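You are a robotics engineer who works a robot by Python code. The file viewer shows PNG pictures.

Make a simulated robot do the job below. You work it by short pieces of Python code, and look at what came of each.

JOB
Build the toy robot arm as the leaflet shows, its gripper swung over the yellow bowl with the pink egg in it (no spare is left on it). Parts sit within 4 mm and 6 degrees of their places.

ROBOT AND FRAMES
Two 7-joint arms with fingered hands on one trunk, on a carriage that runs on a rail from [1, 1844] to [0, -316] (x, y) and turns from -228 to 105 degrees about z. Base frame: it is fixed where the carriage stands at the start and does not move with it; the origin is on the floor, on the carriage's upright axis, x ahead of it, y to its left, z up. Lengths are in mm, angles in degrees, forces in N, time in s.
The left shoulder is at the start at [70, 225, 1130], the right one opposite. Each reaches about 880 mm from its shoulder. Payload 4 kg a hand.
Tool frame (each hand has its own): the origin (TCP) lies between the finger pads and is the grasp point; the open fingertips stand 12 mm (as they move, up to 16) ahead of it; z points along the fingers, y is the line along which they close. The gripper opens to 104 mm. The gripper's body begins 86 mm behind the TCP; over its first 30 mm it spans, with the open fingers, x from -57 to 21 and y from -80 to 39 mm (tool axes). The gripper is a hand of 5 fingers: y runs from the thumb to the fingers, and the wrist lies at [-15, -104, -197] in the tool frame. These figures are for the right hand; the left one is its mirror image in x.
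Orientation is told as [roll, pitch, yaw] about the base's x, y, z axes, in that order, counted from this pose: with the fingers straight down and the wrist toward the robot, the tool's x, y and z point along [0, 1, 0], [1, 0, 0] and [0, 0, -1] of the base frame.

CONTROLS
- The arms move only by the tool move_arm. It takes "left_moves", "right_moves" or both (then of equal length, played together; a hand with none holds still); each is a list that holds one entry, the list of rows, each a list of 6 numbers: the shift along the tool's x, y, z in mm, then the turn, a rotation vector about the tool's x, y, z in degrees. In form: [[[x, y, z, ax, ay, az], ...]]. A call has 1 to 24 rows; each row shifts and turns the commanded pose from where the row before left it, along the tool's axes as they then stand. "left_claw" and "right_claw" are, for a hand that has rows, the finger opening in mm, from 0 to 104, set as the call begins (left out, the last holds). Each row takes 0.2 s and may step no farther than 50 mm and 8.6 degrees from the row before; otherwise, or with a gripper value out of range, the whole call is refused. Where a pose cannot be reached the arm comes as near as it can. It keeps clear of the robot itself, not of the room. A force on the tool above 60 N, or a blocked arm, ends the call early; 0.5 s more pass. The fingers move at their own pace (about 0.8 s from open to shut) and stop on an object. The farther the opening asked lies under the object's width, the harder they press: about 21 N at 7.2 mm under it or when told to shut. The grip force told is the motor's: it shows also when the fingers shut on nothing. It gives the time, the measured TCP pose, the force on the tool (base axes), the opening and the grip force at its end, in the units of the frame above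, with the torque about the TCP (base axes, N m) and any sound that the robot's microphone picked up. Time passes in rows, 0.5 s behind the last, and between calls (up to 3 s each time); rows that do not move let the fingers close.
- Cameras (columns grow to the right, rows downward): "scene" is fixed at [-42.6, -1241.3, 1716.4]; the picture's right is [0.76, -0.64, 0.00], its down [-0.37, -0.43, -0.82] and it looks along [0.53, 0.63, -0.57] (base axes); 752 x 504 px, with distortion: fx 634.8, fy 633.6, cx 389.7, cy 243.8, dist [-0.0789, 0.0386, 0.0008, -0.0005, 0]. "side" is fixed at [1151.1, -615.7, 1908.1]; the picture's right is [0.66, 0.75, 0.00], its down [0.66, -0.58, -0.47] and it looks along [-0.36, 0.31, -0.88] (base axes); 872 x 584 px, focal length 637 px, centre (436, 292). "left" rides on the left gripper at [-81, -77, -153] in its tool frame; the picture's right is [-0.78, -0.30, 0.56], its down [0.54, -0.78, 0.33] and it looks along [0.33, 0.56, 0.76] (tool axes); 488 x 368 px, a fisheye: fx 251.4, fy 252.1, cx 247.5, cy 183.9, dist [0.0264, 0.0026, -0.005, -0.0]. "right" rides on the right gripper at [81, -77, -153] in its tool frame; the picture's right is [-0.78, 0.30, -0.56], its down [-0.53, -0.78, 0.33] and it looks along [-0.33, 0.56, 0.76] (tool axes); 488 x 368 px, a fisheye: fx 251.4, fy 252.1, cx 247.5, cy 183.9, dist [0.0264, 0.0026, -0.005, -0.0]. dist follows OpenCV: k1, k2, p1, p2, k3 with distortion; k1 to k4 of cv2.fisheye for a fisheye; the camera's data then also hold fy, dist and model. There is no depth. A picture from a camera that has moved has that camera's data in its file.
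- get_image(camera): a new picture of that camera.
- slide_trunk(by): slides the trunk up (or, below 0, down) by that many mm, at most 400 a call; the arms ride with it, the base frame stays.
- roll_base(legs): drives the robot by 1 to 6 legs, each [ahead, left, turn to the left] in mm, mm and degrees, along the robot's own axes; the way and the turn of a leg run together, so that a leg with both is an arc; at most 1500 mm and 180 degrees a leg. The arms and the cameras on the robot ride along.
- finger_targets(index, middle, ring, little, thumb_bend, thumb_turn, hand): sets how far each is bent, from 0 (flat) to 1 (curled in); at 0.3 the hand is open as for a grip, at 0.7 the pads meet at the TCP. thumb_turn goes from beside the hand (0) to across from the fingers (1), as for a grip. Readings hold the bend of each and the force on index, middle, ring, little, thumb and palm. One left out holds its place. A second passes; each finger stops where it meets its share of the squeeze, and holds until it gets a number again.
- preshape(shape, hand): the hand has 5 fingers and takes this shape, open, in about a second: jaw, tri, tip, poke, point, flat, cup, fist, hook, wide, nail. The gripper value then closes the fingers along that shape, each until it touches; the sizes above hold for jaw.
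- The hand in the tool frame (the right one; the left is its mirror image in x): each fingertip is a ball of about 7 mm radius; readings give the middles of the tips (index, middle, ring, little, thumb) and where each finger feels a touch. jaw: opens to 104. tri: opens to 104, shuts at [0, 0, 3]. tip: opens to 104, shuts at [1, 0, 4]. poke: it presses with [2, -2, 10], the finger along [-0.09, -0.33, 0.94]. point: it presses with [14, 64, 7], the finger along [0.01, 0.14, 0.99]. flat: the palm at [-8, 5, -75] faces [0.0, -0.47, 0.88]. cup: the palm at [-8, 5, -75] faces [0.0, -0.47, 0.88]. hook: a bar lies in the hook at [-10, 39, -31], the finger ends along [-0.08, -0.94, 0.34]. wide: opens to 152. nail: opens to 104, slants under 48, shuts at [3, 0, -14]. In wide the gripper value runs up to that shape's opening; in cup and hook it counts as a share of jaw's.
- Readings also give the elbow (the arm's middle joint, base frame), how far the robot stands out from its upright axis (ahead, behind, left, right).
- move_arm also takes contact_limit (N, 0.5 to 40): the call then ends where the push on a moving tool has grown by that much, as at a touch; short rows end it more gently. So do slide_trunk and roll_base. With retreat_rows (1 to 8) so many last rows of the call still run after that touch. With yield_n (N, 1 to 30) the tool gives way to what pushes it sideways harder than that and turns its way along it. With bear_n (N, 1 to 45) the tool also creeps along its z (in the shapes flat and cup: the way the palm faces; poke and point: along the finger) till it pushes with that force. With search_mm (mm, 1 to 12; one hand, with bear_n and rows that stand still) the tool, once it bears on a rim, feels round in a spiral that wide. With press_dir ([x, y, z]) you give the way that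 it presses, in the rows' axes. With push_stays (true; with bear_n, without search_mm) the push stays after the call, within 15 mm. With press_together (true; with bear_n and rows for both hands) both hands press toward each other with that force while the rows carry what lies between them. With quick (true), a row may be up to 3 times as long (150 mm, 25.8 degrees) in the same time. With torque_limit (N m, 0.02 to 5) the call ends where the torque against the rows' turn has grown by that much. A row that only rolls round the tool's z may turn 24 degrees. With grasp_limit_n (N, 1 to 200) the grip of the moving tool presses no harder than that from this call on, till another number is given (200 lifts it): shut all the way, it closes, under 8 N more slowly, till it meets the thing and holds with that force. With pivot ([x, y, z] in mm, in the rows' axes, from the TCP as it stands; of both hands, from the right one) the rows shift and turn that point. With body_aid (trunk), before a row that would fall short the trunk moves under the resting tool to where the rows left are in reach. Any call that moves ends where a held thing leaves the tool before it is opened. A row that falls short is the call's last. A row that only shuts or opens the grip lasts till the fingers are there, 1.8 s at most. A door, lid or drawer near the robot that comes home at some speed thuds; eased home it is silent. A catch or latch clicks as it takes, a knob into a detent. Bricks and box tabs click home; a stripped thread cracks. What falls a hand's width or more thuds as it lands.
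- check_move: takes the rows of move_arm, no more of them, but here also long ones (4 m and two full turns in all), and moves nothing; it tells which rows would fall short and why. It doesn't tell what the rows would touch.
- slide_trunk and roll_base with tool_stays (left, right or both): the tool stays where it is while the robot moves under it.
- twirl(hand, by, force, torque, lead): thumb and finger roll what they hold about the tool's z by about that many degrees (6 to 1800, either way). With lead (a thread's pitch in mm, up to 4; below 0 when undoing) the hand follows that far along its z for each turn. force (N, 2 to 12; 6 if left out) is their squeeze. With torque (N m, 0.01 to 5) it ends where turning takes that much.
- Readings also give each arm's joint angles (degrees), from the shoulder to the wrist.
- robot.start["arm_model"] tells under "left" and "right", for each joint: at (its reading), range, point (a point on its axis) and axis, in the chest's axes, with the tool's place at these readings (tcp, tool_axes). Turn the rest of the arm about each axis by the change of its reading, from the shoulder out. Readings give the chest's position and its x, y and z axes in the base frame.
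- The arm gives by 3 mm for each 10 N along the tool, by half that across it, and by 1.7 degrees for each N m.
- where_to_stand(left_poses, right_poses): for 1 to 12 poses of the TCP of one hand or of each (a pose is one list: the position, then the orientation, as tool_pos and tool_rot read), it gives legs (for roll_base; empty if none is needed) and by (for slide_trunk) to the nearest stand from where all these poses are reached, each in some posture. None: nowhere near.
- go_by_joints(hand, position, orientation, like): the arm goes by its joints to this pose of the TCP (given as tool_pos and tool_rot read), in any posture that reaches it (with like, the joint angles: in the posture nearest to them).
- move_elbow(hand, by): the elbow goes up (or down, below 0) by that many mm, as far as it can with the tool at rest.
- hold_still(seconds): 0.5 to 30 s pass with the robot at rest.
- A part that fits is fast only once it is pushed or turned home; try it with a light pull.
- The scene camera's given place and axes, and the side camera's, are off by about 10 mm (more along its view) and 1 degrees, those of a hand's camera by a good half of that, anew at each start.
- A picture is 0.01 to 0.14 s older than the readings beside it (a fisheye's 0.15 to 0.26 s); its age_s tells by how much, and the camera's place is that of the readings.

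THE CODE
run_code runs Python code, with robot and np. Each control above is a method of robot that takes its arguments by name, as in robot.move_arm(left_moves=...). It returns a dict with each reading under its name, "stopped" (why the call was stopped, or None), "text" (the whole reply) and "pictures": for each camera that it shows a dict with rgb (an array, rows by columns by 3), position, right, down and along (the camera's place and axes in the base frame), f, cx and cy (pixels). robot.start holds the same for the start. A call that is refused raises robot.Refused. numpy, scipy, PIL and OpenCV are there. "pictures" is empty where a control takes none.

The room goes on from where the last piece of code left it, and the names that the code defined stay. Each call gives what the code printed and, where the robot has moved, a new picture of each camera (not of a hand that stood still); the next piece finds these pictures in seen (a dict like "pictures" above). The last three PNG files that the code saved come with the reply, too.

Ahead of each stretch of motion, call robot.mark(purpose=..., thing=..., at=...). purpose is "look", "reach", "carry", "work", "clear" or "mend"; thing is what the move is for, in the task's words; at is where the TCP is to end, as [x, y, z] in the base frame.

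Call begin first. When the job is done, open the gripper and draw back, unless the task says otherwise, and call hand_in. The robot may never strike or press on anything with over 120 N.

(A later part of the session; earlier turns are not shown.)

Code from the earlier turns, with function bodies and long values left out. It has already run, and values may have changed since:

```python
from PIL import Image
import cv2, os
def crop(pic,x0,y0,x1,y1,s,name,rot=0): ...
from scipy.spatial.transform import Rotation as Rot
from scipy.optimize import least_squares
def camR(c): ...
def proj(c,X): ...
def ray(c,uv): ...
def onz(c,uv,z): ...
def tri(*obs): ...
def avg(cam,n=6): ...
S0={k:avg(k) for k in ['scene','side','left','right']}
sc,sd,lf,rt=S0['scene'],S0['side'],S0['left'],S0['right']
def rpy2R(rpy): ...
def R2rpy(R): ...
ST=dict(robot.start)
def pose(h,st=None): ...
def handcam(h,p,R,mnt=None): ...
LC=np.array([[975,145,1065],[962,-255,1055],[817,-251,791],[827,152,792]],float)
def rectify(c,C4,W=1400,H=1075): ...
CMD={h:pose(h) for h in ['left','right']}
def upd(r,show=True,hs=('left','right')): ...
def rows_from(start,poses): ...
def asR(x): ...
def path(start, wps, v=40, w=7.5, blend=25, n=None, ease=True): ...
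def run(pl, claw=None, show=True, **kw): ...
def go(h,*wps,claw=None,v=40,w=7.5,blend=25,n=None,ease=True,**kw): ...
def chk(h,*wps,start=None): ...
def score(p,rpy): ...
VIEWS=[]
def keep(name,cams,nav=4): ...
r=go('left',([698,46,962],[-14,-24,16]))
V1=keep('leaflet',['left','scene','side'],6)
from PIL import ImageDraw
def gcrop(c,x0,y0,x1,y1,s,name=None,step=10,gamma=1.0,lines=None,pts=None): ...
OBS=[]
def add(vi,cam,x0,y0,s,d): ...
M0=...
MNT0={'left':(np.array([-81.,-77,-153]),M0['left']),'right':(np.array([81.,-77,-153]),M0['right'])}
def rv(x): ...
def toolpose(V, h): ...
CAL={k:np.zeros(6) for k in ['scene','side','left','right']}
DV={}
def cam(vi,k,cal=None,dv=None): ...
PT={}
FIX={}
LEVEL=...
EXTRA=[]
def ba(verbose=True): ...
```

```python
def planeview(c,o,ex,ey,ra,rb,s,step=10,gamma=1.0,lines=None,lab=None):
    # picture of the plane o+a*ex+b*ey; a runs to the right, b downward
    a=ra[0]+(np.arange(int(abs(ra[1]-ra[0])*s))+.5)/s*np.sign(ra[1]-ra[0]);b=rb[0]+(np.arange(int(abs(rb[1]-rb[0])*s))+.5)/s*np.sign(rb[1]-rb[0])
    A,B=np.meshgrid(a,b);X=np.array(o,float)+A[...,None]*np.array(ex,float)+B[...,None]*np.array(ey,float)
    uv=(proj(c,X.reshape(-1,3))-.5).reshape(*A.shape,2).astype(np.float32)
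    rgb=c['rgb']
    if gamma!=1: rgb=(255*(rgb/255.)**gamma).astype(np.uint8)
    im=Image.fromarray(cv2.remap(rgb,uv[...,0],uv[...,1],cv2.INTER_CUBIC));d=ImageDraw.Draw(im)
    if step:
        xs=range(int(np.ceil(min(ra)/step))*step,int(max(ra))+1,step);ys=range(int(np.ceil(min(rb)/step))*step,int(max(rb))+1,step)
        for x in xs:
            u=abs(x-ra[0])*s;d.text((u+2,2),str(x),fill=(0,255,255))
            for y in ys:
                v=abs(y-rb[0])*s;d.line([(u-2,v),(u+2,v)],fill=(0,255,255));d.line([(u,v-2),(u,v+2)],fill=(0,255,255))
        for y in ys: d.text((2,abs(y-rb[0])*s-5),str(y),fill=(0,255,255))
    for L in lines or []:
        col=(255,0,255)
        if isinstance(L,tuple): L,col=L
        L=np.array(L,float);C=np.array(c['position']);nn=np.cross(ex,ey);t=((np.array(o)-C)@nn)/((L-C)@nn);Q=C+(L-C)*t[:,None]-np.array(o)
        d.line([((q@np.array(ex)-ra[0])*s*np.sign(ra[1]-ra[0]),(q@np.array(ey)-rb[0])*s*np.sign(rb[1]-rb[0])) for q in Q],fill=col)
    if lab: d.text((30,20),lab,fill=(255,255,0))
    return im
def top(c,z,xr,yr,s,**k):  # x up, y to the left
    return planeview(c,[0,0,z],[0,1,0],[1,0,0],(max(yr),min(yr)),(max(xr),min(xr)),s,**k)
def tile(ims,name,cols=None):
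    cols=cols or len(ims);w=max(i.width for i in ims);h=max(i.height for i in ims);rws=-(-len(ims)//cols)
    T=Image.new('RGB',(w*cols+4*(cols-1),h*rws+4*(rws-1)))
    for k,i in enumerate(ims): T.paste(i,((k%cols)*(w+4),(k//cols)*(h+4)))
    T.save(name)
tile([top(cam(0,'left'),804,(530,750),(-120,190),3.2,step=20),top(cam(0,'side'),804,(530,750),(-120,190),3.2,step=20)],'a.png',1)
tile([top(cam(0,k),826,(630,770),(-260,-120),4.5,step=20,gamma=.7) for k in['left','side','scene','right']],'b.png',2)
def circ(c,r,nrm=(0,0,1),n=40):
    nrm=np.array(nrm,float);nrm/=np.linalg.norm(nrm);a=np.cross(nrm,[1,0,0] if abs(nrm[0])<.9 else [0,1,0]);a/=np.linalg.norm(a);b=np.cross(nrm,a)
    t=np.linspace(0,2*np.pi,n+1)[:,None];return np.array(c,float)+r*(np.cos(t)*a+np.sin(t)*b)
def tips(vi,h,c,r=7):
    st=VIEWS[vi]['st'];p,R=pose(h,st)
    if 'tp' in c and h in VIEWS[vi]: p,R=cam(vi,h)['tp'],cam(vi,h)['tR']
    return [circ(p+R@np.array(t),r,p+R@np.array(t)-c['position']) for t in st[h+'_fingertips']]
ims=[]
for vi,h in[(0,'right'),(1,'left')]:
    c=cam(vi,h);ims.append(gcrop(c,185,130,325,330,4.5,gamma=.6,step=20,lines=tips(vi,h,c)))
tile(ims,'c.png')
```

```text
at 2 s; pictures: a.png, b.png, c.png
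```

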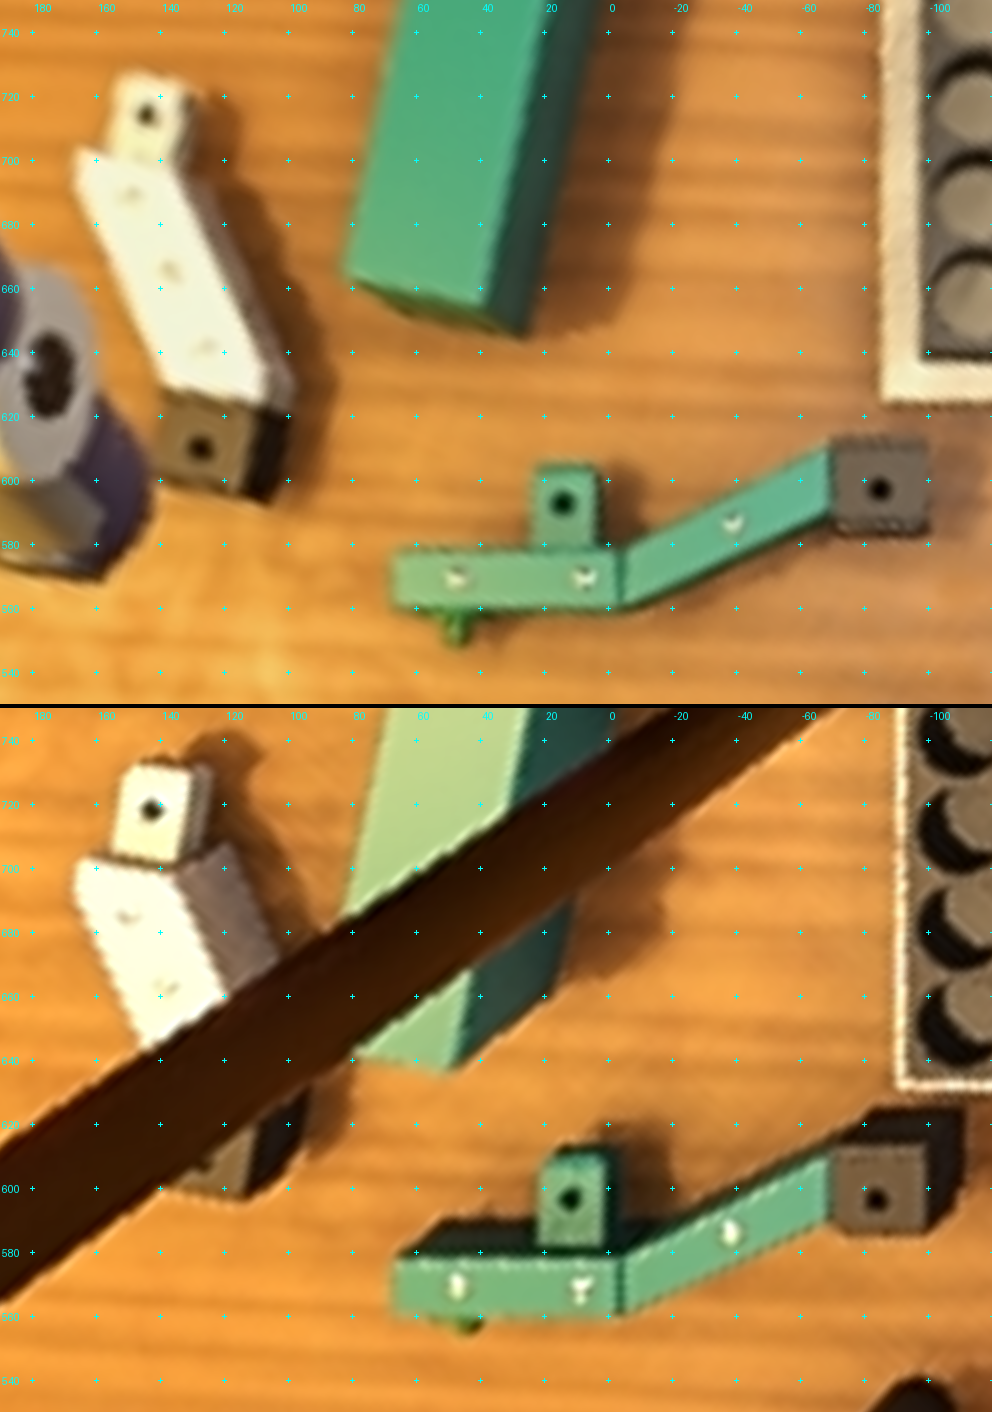

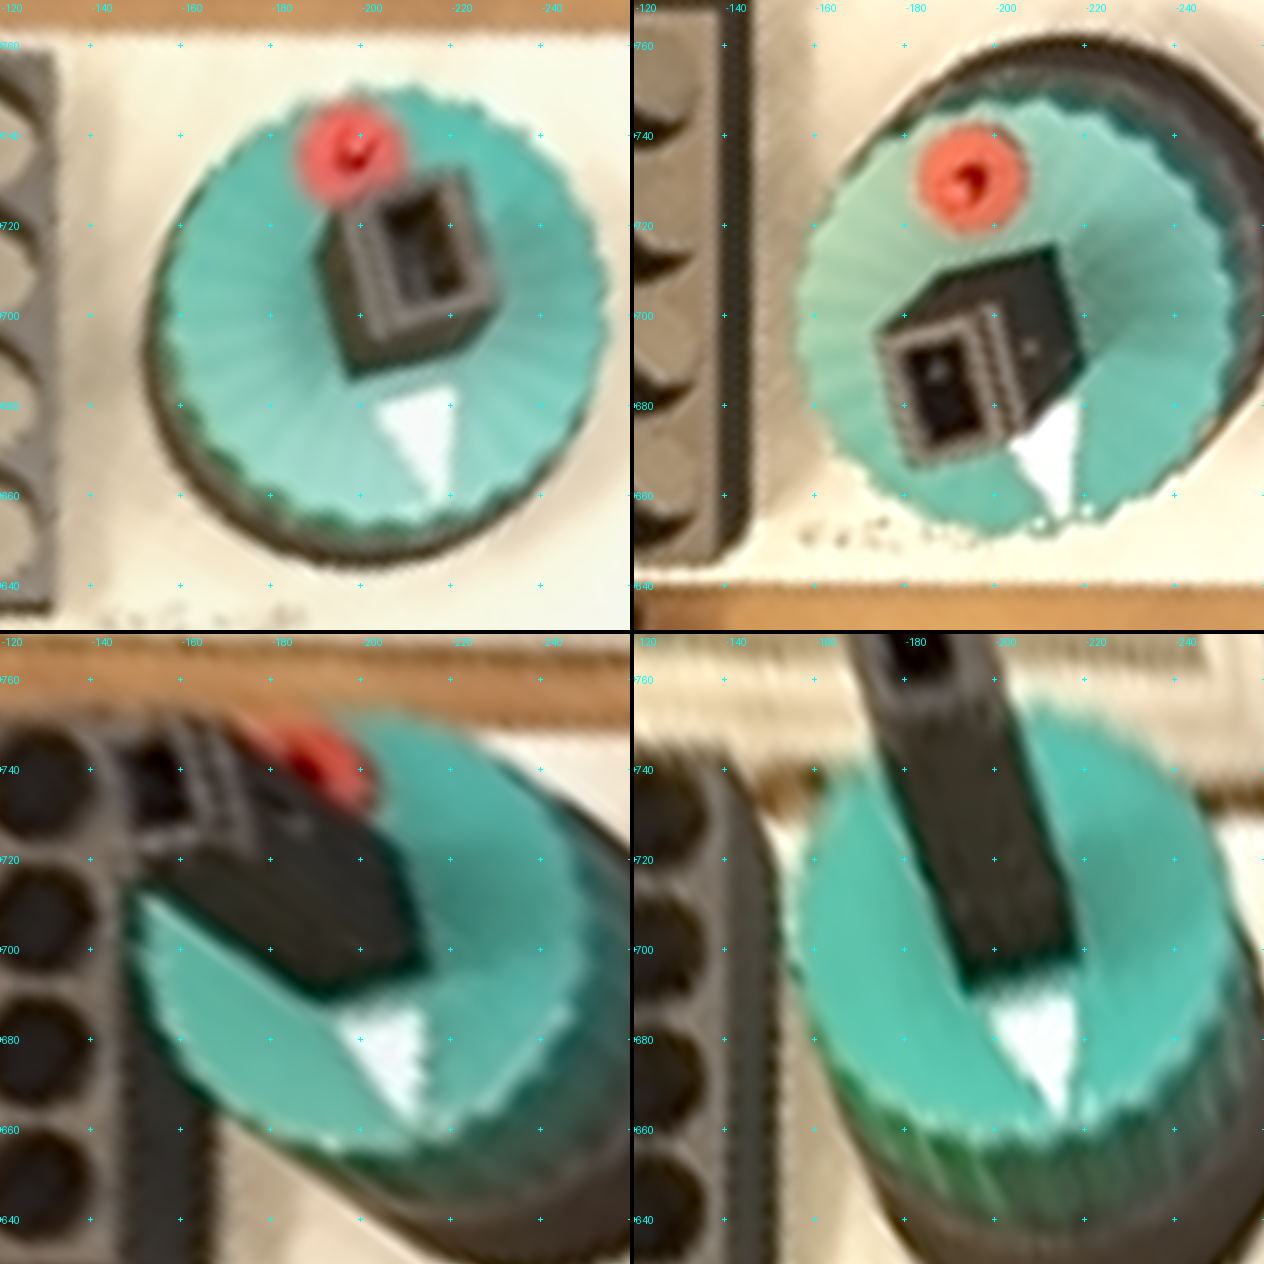

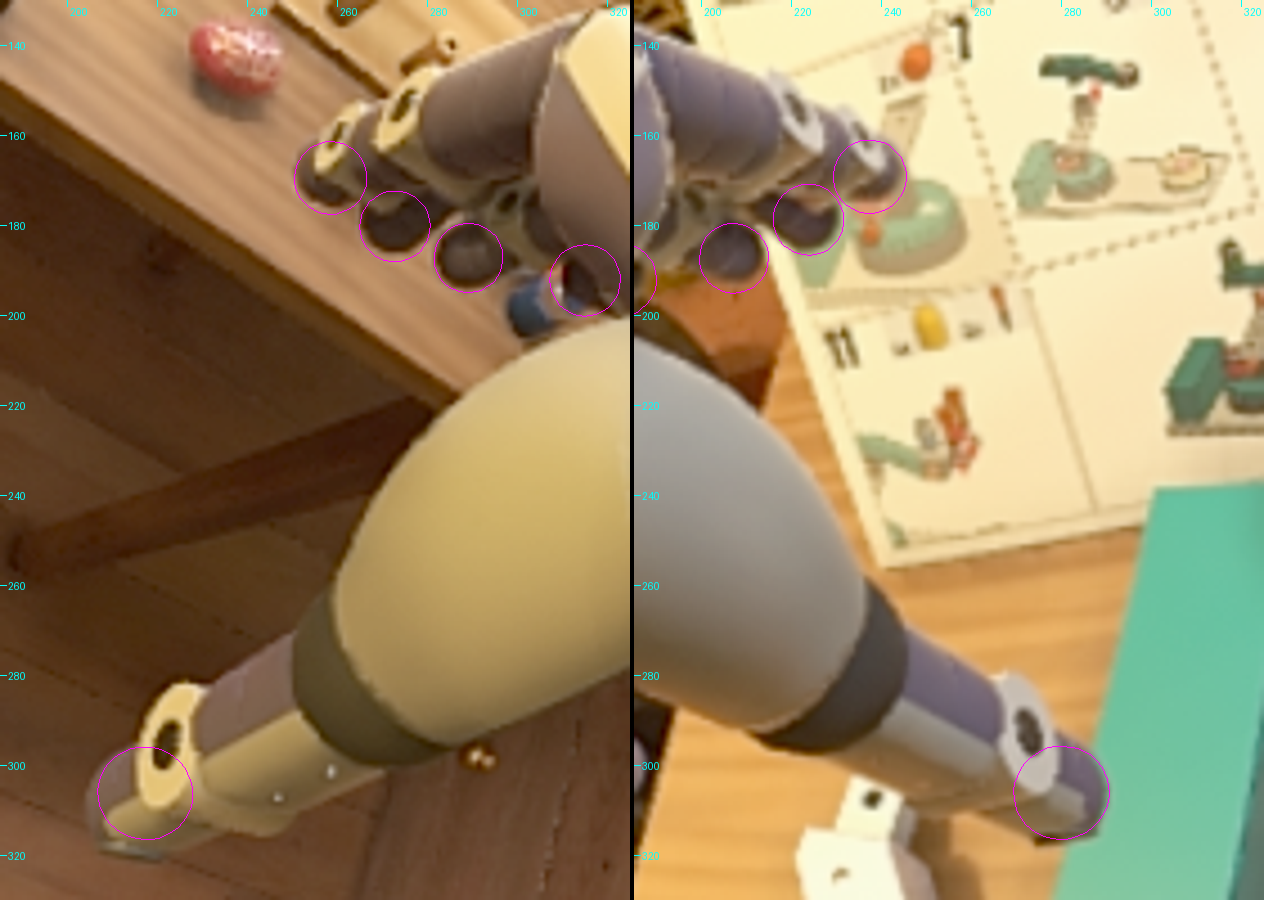

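```python
AM=robot.start['arm_model']
def _rot(a,t):
    K=np.array([[0,-a[2],a[1]],[a[2],0,-a[0]],[-a[1],a[0],0]]);return np.eye(3)+np.sin(t)*K+(1-np.cos(t))*K@K
KM={h:dict(at=np.array(m['at']),pt=np.array(m['point']),ax=np.array(m['axis'])/np.linalg.norm(m['axis'],axis=1)[:,None],tcp=np.array(m['tcp']),R=np.array(m['tool_axes']).T,rg=np.array(m['range'])) for h,m in AM.items()}
def fk(h,q):
    m=KM[h];R=np.eye(3);t=np.zeros(3);pts=[];axs=[]
    for i in range(7):
        pts.append(R@m['pt'][i]+t);axs.append(R@m['ax'][i])
        Ri=_rot(m['ax'][i],np.radians(q[i]-m['at'][i]));t=t+R@(m['pt'][i]-Ri@m['pt'][i]);R=R@Ri
    return R@m['tcp']+t,R@m['R'],np.array(pts),np.array(axs)
def Rz(a): return _rot([0,0,1],np.radians(a))
def base_now():
    c=np.array(ST['chest position']);ax=np.array(ST['chest axes']);return (c[1],np.degrees(np.arctan2(ax[0][1],ax[0][0])),c[2])
def tochest(b,p,R): return Rz(-b[1])@(np.array(p,float)-[0,b[0],b[2]]),Rz(-b[1])@R
def ik(h,p,R,q0,b=None,it=60):
    b=b or base_now();p,R=tochest(b,p,asR(R));q=np.array(q0,float);rg=KM[h]['rg']
    for k in range(it):
        x,Rx,pts,axs=fk(h,q);e=np.r_[p-x,200*Rot.from_matrix(R@Rx.T).as_rotvec()]
        if np.linalg.norm(e)<.2 and k>3: break
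        J=np.r_[np.cross(axs,x-pts).T,200*axs.T];u=(q-rg.mean(1))/(rg[:,1]-rg[:,0])*2
        W=np.diag(1/(1+20*np.abs(u)**8));Ji=W@J.T@np.linalg.inv(J@W@J.T+100*np.eye(6))
        dq=np.degrees(Ji@e)-(np.eye(7)-Ji@J)@(4*u**5);dq*=min(1,15/np.abs(dq).max());q=np.clip(q+dq,rg[:,0]+1,rg[:,1]-1)
    x,Rx,pts,axs=fk(h,q);e=np.r_[p-x,200*Rot.from_matrix(R@Rx.T).as_rotvec()]
    return q,np.linalg.norm(e),pts@Rz(b[1]).T+[0,b[0],b[2]]
for h in ['left','right']:
    x,Rx,pts,_=fk(h,ST[h+'_joint angles']);print(h,x+ST['chest position'],R2rpy(Rx),ST[h+'_tool_pos'],ST[h+'_tool_rot'])
for e in [2,10,20,30,40,50]:
    q=np.array(KM['right']['at']);q[3]=e;pts=fk('right',q)[2];print(e,np.linalg.norm(pts[5]-pts[1]))
def wrist(h,p,R): return np.array(p)+asR(R)@np.array([-15 if h=='right' else 15,-104,-197])
def reach(h,p,R,b):
    return np.linalg.norm(wrist(h,p,R)-(Rz(b[1])@np.array([70,-225 if h=='right' else 225,0])+[0,b[0],b[2]]))
# more points
add(0,'side',140,290,4.5,dict(egg=(723,141),pin0=(924,309),wBlue=(1085,841),wPeg=(1193,842)))
add(0,'scene',230,170,4,dict(egg=(621,668),pin0=(771,560),wPeg=(1152,420),wBlue=(1178,430),yel=(423,490)))
add(0,'side',310,150,4.5,dict(yel=(306,536)))
add(0,'right',20,0,4.5,dict(egg=(979,642),pin0=(1025,470),yel=(643,391)))
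add(0,'left',330,10,6,dict(wBlue=(733,229),wPeg=(650,271)))
add(0,'left',250,140,5,dict(yel=(1087,373)))
ba(['egg','pin0','wBlue','wPeg','yel'])
tile([top(cam(0,'side'),792,(500,740),(-780,-420),3.6,step=20,gamma=.8)],'a.png')
tile([top(cam(0,k),818,(840,980),(-640,-490),4,step=20,gamma=.8) for k in['left','side','scene','right']],'b.png',2)
```

```text
left [697.33  44.37 960.57] [-14.19 -24.01  15.92] [696.7, 43.3, 961.5] [-14.2, -24.1, 15.8]
right [ 293.32 -444.53 1011.83] [0.02 0.02 0.05] [293.4, -445.4, 1012.2] [0.0, 0.0, 0.1]
2 660.6125791375416
10 660.9916511142986
20 656.9423967768549
30 647.8981148884548
40 633.9278385829975
50 615.1382231989165
scene [0.35 2.7  0.39 0.44 0.93 0.1 ] +- [4.93 4.64 4.   0.13 0.17 0.17]
side [ -5.94 -13.48   9.9    0.17   0.11  -0.94] +- [4.4  4.16 3.65 0.16 0.18 0.18]
left [ 3.95  2.2   1.27  0.2  -0.   -0.33] +- [3.08 1.99 2.21 0.2  0.18 0.19]
right [-2.81  0.47  0.4  -0.24 -0.01  0.01] +- [2.79 2.54 2.39 0.23 0.19 0.19]
(0, 'scene') rms 0.53  [('B3', [-0.0, -1.0]), ('cNL', [0.3, 1.2]), ('cNR', [-1.3, 0.1])]
(0, 'side') rms 0.37  [('cNR', [-0.5, -1.0])]
(0, 'left') rms 0.46 [ 0.09  0.23 -0.23 -0.1  -0.11  0.  ] [('cNR', [0.1, -1.4])]
(1, 'left') rms 0.37 [-0.07 -0.07  0.18  0.08  0.17  0.  ] []
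(0, 'right') rms 0.32 [ 0.02 -0.1  -0.02  0.01 -0.01  0.01] []
egg [ 561.87 -475.45  793.51] [2.56 2.69 2.87]
pin0 [ 681.86 -458.61  791.03] [2.59 2.75 2.91]
wBlue [ 904.95 -552.02  824.44] [2.99 3.   2.91]
wPeg [ 927.42 -519.13  800.57] [2.99 3.01 2.95]
yel [ 570.24 -286.53  789.87] [2.31 2.7  2.92]
at 2 s; pictures: a.png, b.png
```

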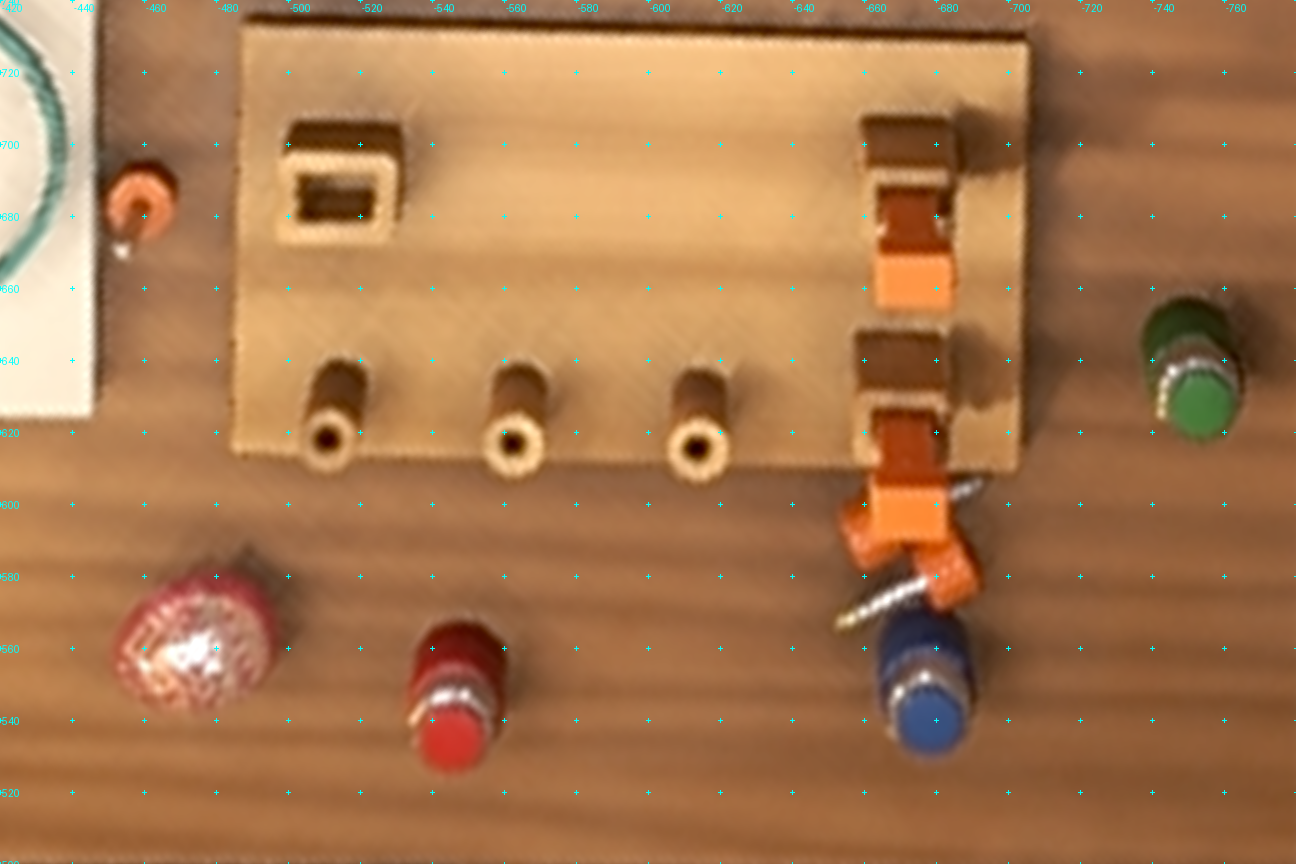

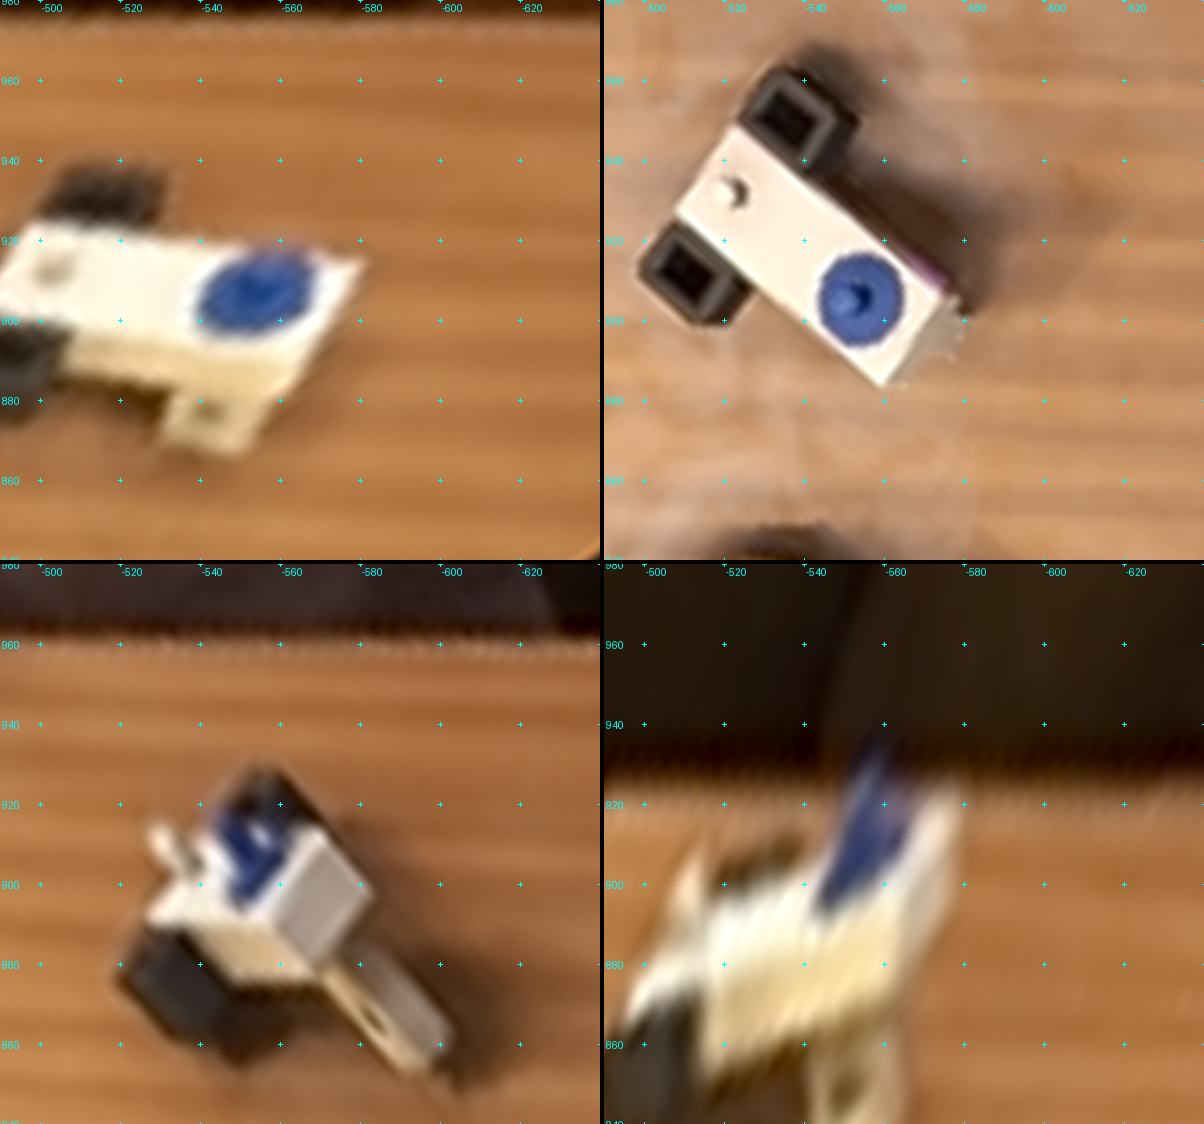

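```python
robot.mark(purpose='reach',thing='battery',at=[515,-85,875])
old={h:pose(h) for h in CMD};c0=np.array(ST['chest position'])
r=upd(robot.roll_base(legs=[[0,-100,0]]))
print(r['text'])
for h in CMD: print(h,pose(h)[0]-old[h][0])
r=upd(robot.preshape(shape='tri',hand='left'),hs=('left',))
print(r['left_bend'],r['left_fingertips'],r['chest position'],r['chest axes'])
for h in CMD: CMD[h]=pose(h)
V2=keep('rolled',['left','right'])
b=base_now();print(b)
print(chk('left',([515,-85,875],[0,0,-60]),([515,-85,818],[0,0,-60]),([655,-115,880],[0,0,-60]),([715,-115,830],[0,0,-60])))
crop(V2['left'],0,0,488,368,3,'a.png')
```

```text
t 3.7 left [698.3, -60.0, 961.9] [-14.2, -24.1, 15.9] F [-0.3, -0.8, 0.0] M [0.02, 0.0, 0.02] w 103.6 gf 0.0 ff [0.1, 0.0, 0.0, 0.0, 0.0, 0.0]
t 3.7 right [293.5, -548.7, 1013.1] [0.1, 0.0, 0.1] F [0.1, -0.9, -0.3] M [0.02, 0.0, 0.0] w 103.6 gf 0.1 ff [0.0, 0.0, 0.0, 0.1, 0.0, 0.1]
time: 3.7
left_tool_pos: [698.3, -60.0, 961.9]
left_tool_rot: [-14.2, -24.1, 15.9]
left_ft_force: [-0.3, -0.8, 0.0]
left_moment: [0.02, 0.0, 0.02]
left_grip_width: 103.6
left_gripper_force: 0.0
left_shape: jaw
left_bend: [0.3, 0.3, 0.3, 0.3, 0.3, 0.97]
left_finger forces: [0.1, 0.0, 0.0, 0.0, 0.0, 0.0]
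left_fingertips: [[-5.0, 57.7, 3.0], [11.4, 59.2, 4.2], [28.5, 59.6, 0.5], [42.6, 56.3, -18.6], [0.5, -58.5, 1.9]]
left_joint angles: [69.9, 22.5, -70.3, 94.5, 13.8, -78.6, 83.9]
left_elbow: [372.8, 232.8, 1026.4]
right_tool_pos: [293.5, -548.7, 1013.1]
right_tool_rot: [0.1, 0.0, 0.1]
right_ft_force: [0.1, -0.9, -0.3]
right_moment: [0.02, 0.0, 0.0]
right_grip_width: 103.6
right_gripper_force: 0.1
right_shape: jaw
right_bend: [0.3, 0.3, 0.3, 0.3, 0.3, 0.97]
right_finger forces: [0.0, 0.0, 0.0, 0.1, 0.0, 0.1]
right_fingertips: [[6.0, 58.3, 3.3], [-11.1, 58.4, 3.7], [-27.3, 59.6, -0.5], [-43.4, 57.4, -18.5], [0.3, -58.8, 2.2]]
right_joint angles: [-30.8, 54.4, 75.7, 137.9, 84.4, -102.1, 13.3]
right_elbow: [-18.6, -615.2, 968.3]
trunk travel left (down, up): [-626.0, 314.0]
robot x, y, heading: [-1.3, -102.9, 0.0]
stands out: [762.0, 228.0, 2166.0, 581.0]
chest position: [-0.1, -103.0, 1129.9]
chest axes: [[1.0, -0.0002, 0.0], [0.0002, 1.0, 0.0011], [0.0, -0.0011, 1.0]]
left [   1.6 -103.3    0.4]
right [   0.1 -103.3    0.9]
t 4.6 left [697.6, -60.1, 962.3] [-14.2, -24.1, 15.9] F [-0.3, -0.4, -0.1] M [0.0, 0.01, -0.02] w 102.1 gf 0.1 ff [0.1, 0.0, 0.0, 0.1, 0.0, 0.0]
[0.31, 0.3, 0.93, 0.93, 0.3, 0.97] [[-8.2, 57.8, 2.9], [9.0, 59.5, 4.1], [24.3, -7.1, -52.8], [36.7, -8.8, -56.5], [0.5, -58.5, 1.9]] [-0.7, -101.6, 1130.6] [[1.0, -0.0001, 0.0], [0.0001, 1.0, 0.0001], [0.0, -0.0001, 1.0]]
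(np.float64(-101.6), np.float64(-0.005729577932209639), np.float64(1130.6))
every row is in reach
left fingertips at the last pose, as now bent (base frame): [[737.0, -168.0, 827.0], [752.0, -160.0, 826.0], [733.0, -95.0, 883.0], [742.0, -88.0, 887.0], [686.0, -63.0, 828.0]]
at 5 s; pictures: scene, right, left, side, a.png
```

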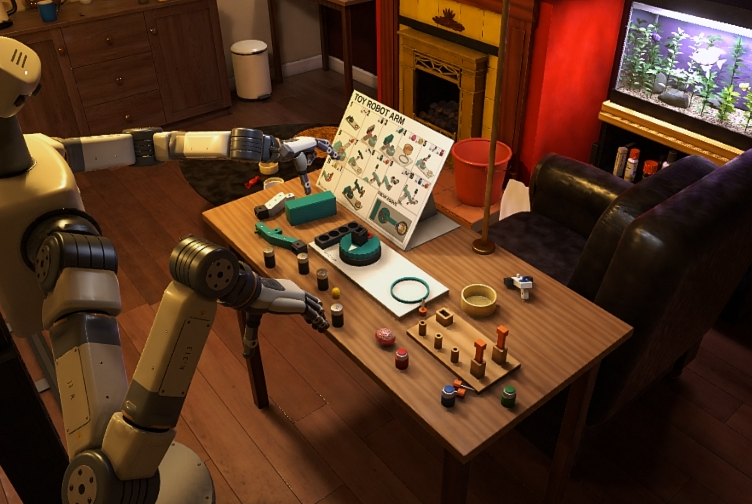

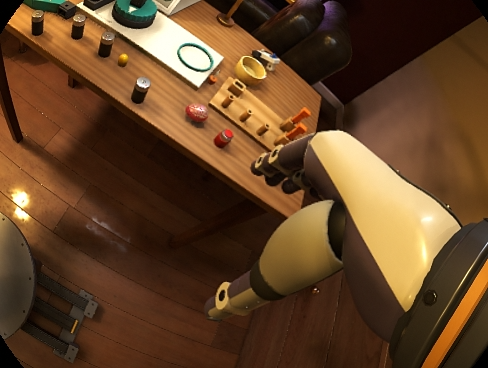

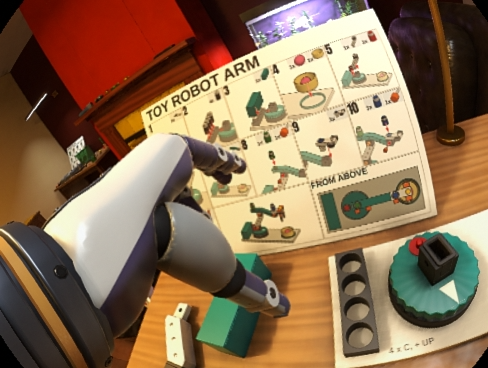

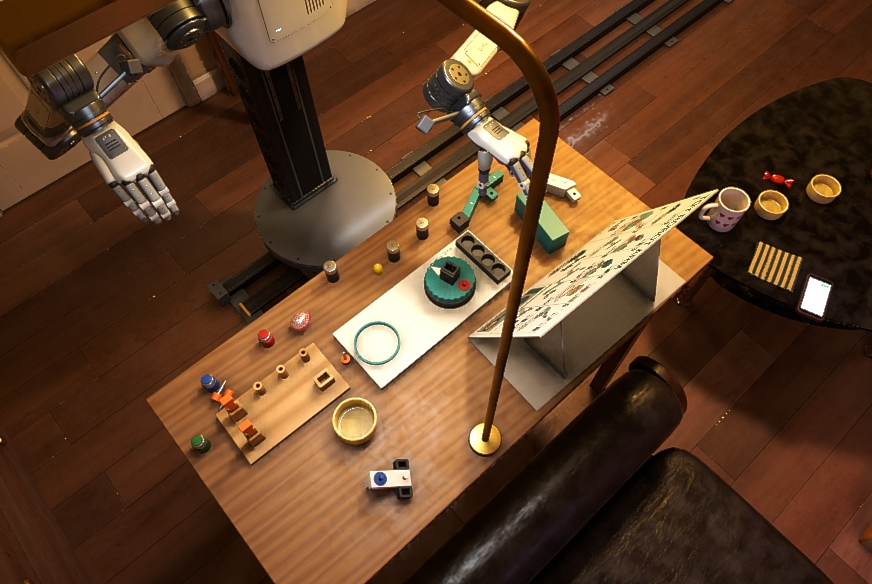

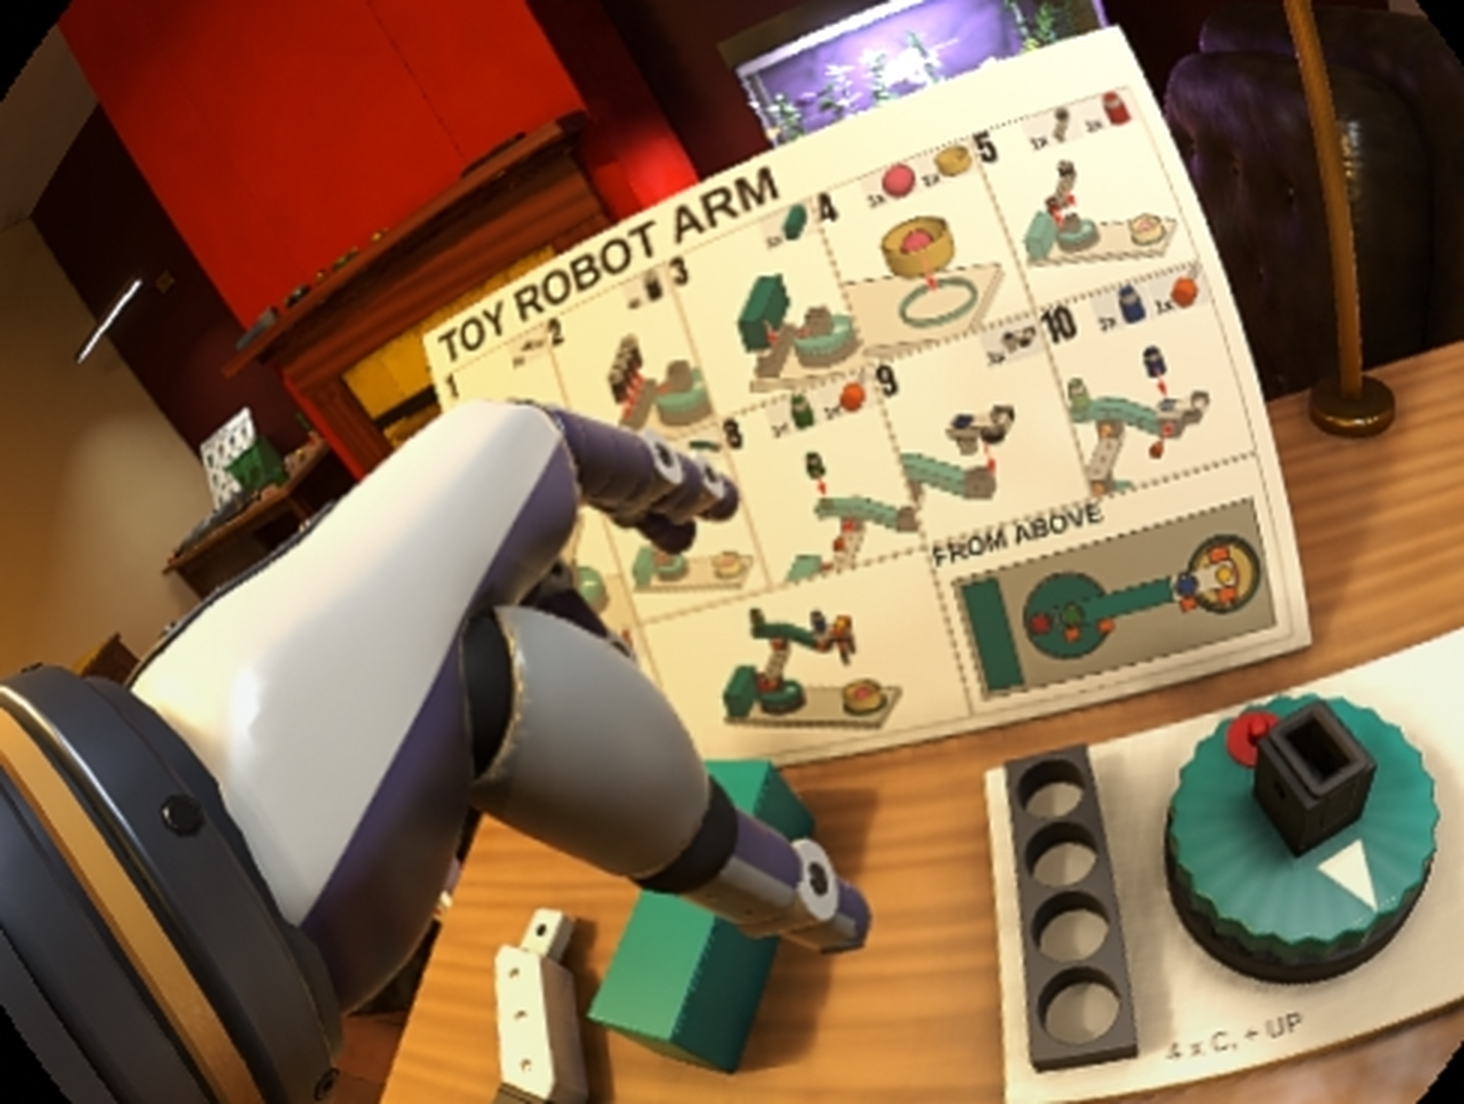

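```python
add(2,'left',0,0,3,dict(H1=(1079,1003),H2=(1070,925),H3=(1060,852),H4=(1051,787),pFL=(985,771),wT=(542,930),cNL=(588,1016),cNR=(675,1041),cFR=(769,760),lTL=(423,335),lTR=(1116,26),lBR=(1310,645)))
robot.mark(purpose='reach',thing='battery',at=[515,-85,818])
r=go('left',([515,-85,868],[0,0,-60]),claw=50)
print(r['left_fingertips'],r['left_joint angles'],r['chest position'])
V3=keep('B1 above',['left','scene','side'])
c=cam(3,'left')
gcrop(c,0,0,488,368,3,'a.png',step=0,pts=[PT[k] for k in PT if k[0] in 'BHpgy' or k=='ring'])
```

```text
t 7.8 left [513.1, -85.7, 868.0] [0.1, 0.1, -60.3] F [-0.3, -0.1, 0.2] M [-0.07, 0.01, 0.0] w 49.6 gf 0.0 ff [0.0, 0.0, 0.1, 0.1, 0.1, 0.0]
[[-9.0, 32.1, 4.0], [9.4, 31.7, 4.0], [24.3, -6.8, -56.4], [36.0, -8.8, -61.6], [-0.5, -33.0, 2.8]] [74.9, 36.2, -82.5, 107.2, 70.7, -55.7, 11.9] [-0.1, -102.2, 1130.2]
at 8 s; pictures: scene, left, side, a.png
```

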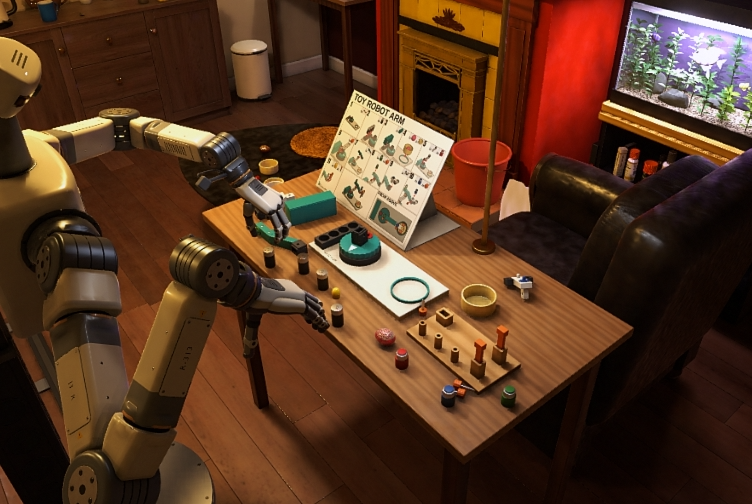

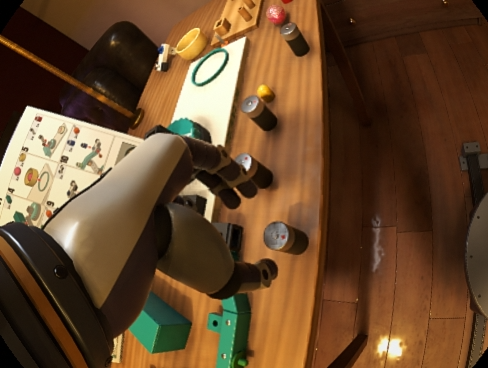

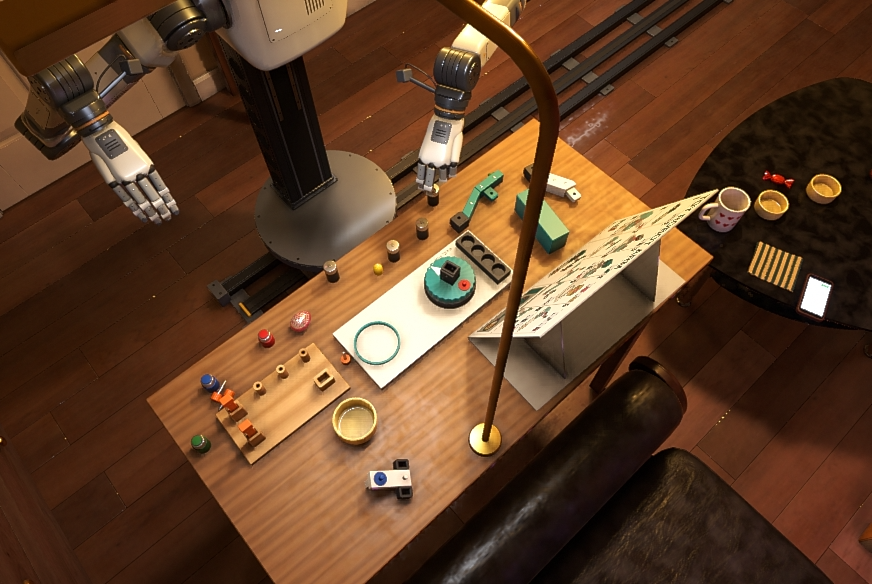

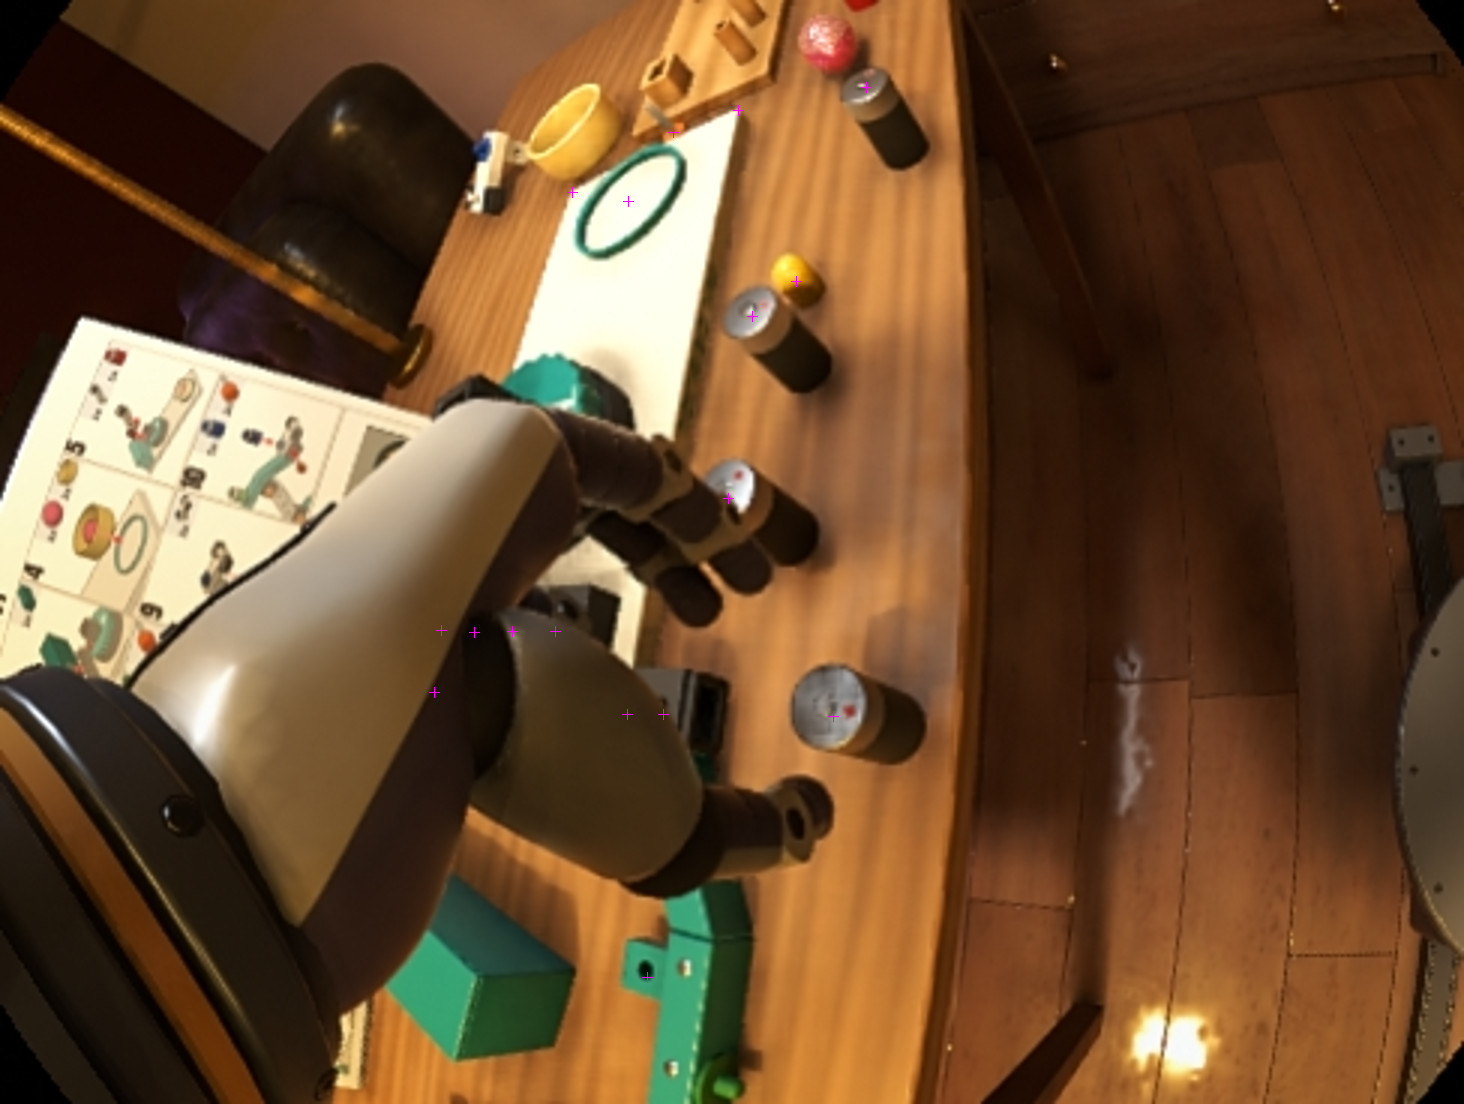

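```python
add(3,'left',0,0,3,dict(B1=(828.5,707),B3=(750.5,313),B4=(865,86.5),pNR=(739,110),pFR=(571,192),ring=(631,200),gT=(646,970),cNR=(475,972),cNL=(457,1060),lTR=(81,318),egg=(829,43),tNL=(771,77),tFL=(631,135)))
ba(['B1','B2','B3','B4','H1','H2','H3','H4','pNL','pFR','ring','cNL','cNR','cFL','cFR'])
c=cam(3,'left')
tile([top(c,PT['B1'][2],(490,540),(-110,-60),12,gamma=.7,lines=[circ(PT['B1'],12),circ([*PT['B1'][:2],782],12)]),
top(cam(2,'left'),PT['H1'][2],(630,770),(-145,-85),6,gamma=.6,lines=[circ(PT['H%d'%i],13) for i in(1,2,3,4)])],'a.png')
```

```text
scene [3.67 0.03 1.35 0.47 1.07 0.14] +- [4.37 3.9  3.64 0.12 0.15 0.14]
side [ -4.92 -14.26   9.66   0.12   0.18  -0.84] +- [3.66 3.29 3.12 0.13 0.14 0.16]
left [ 2.26 -0.08  1.07  0.12  0.12 -0.12] +- [1.16 0.97 2.01 0.14 0.13 0.14]
right [-4.61  0.71 -0.64 -0.25 -0.01  0.11] +- [2.17 1.86 2.19 0.22 0.18 0.18]
(0, 'scene') rms 0.52  [('B3', [-0.1, -1.0]), ('cNL', [0.1, 1.2])]
(0, 'side') rms 0.42  [('lBR', [-1.3, 0.0])]
(0, 'left') rms 0.51 [ 0.25  0.15 -0.47 -0.07 -0.06 -0.02] [('cNR', [0.1, -2.0])]
(1, 'left') rms 0.60 [0.47 0.21 0.57 0.12 0.26 0.06] [('cNR', [0.3, -1.3])]
(0, 'right') rms 0.33 [ 0.03 -0.15  0.03  0.01 -0.01  0.02] []
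(2, 'left') rms 0.48 [-0.58 -0.18 -0.68 -0.08 -0.04 -0.11] []
(3, 'left') rms 0.66 [-0.18  0.06  0.44 -0.05 -0.06  0.05] [('cNR', [1.4, 0.2]), ('tNL', [-0.8, -1.0])]
pNL [626.21 -87.6  794.17] [1.15 0.98 2.3 ]
pFR [ 774.19 -447.38  794.12] [1.95 1.6  2.3 ]
B1 [513.88 -86.86 826.06] [1.03 0.95 2.24]
B2 [ 563.69 -161.93  826.01] [1.2  1.04 2.25]
B3 [ 565.09 -242.09  825.98] [1.3  1.1  2.24]
B4 [ 518.46 -366.43  826.13] [1.54 1.34 2.23]
H1 [ 654.3  -117.4   816.36] [1.18 1.   2.29]
H2 [ 684.23 -117.46  816.36] [1.22 1.02 2.29]
H3 [ 714.32 -117.45  816.32] [1.28 1.06 2.29]
H4 [ 744.59 -118.03  816.42] [1.33 1.1  2.29]
cNL [656.04  70.27 832.73] [1.1  1.02 2.3 ]
cNR [646.77  28.38 832.68] [1.11 0.95 2.3 ]
cFR [776.37   1.9  832.69] [1.35 1.15 2.3 ]
cFL [784.93  42.6  832.76] [1.37 1.21 2.3 ]
ring [ 699.28 -396.21  798.21] [1.74 1.42 2.32]
at 8 s; pictures: a.png
```

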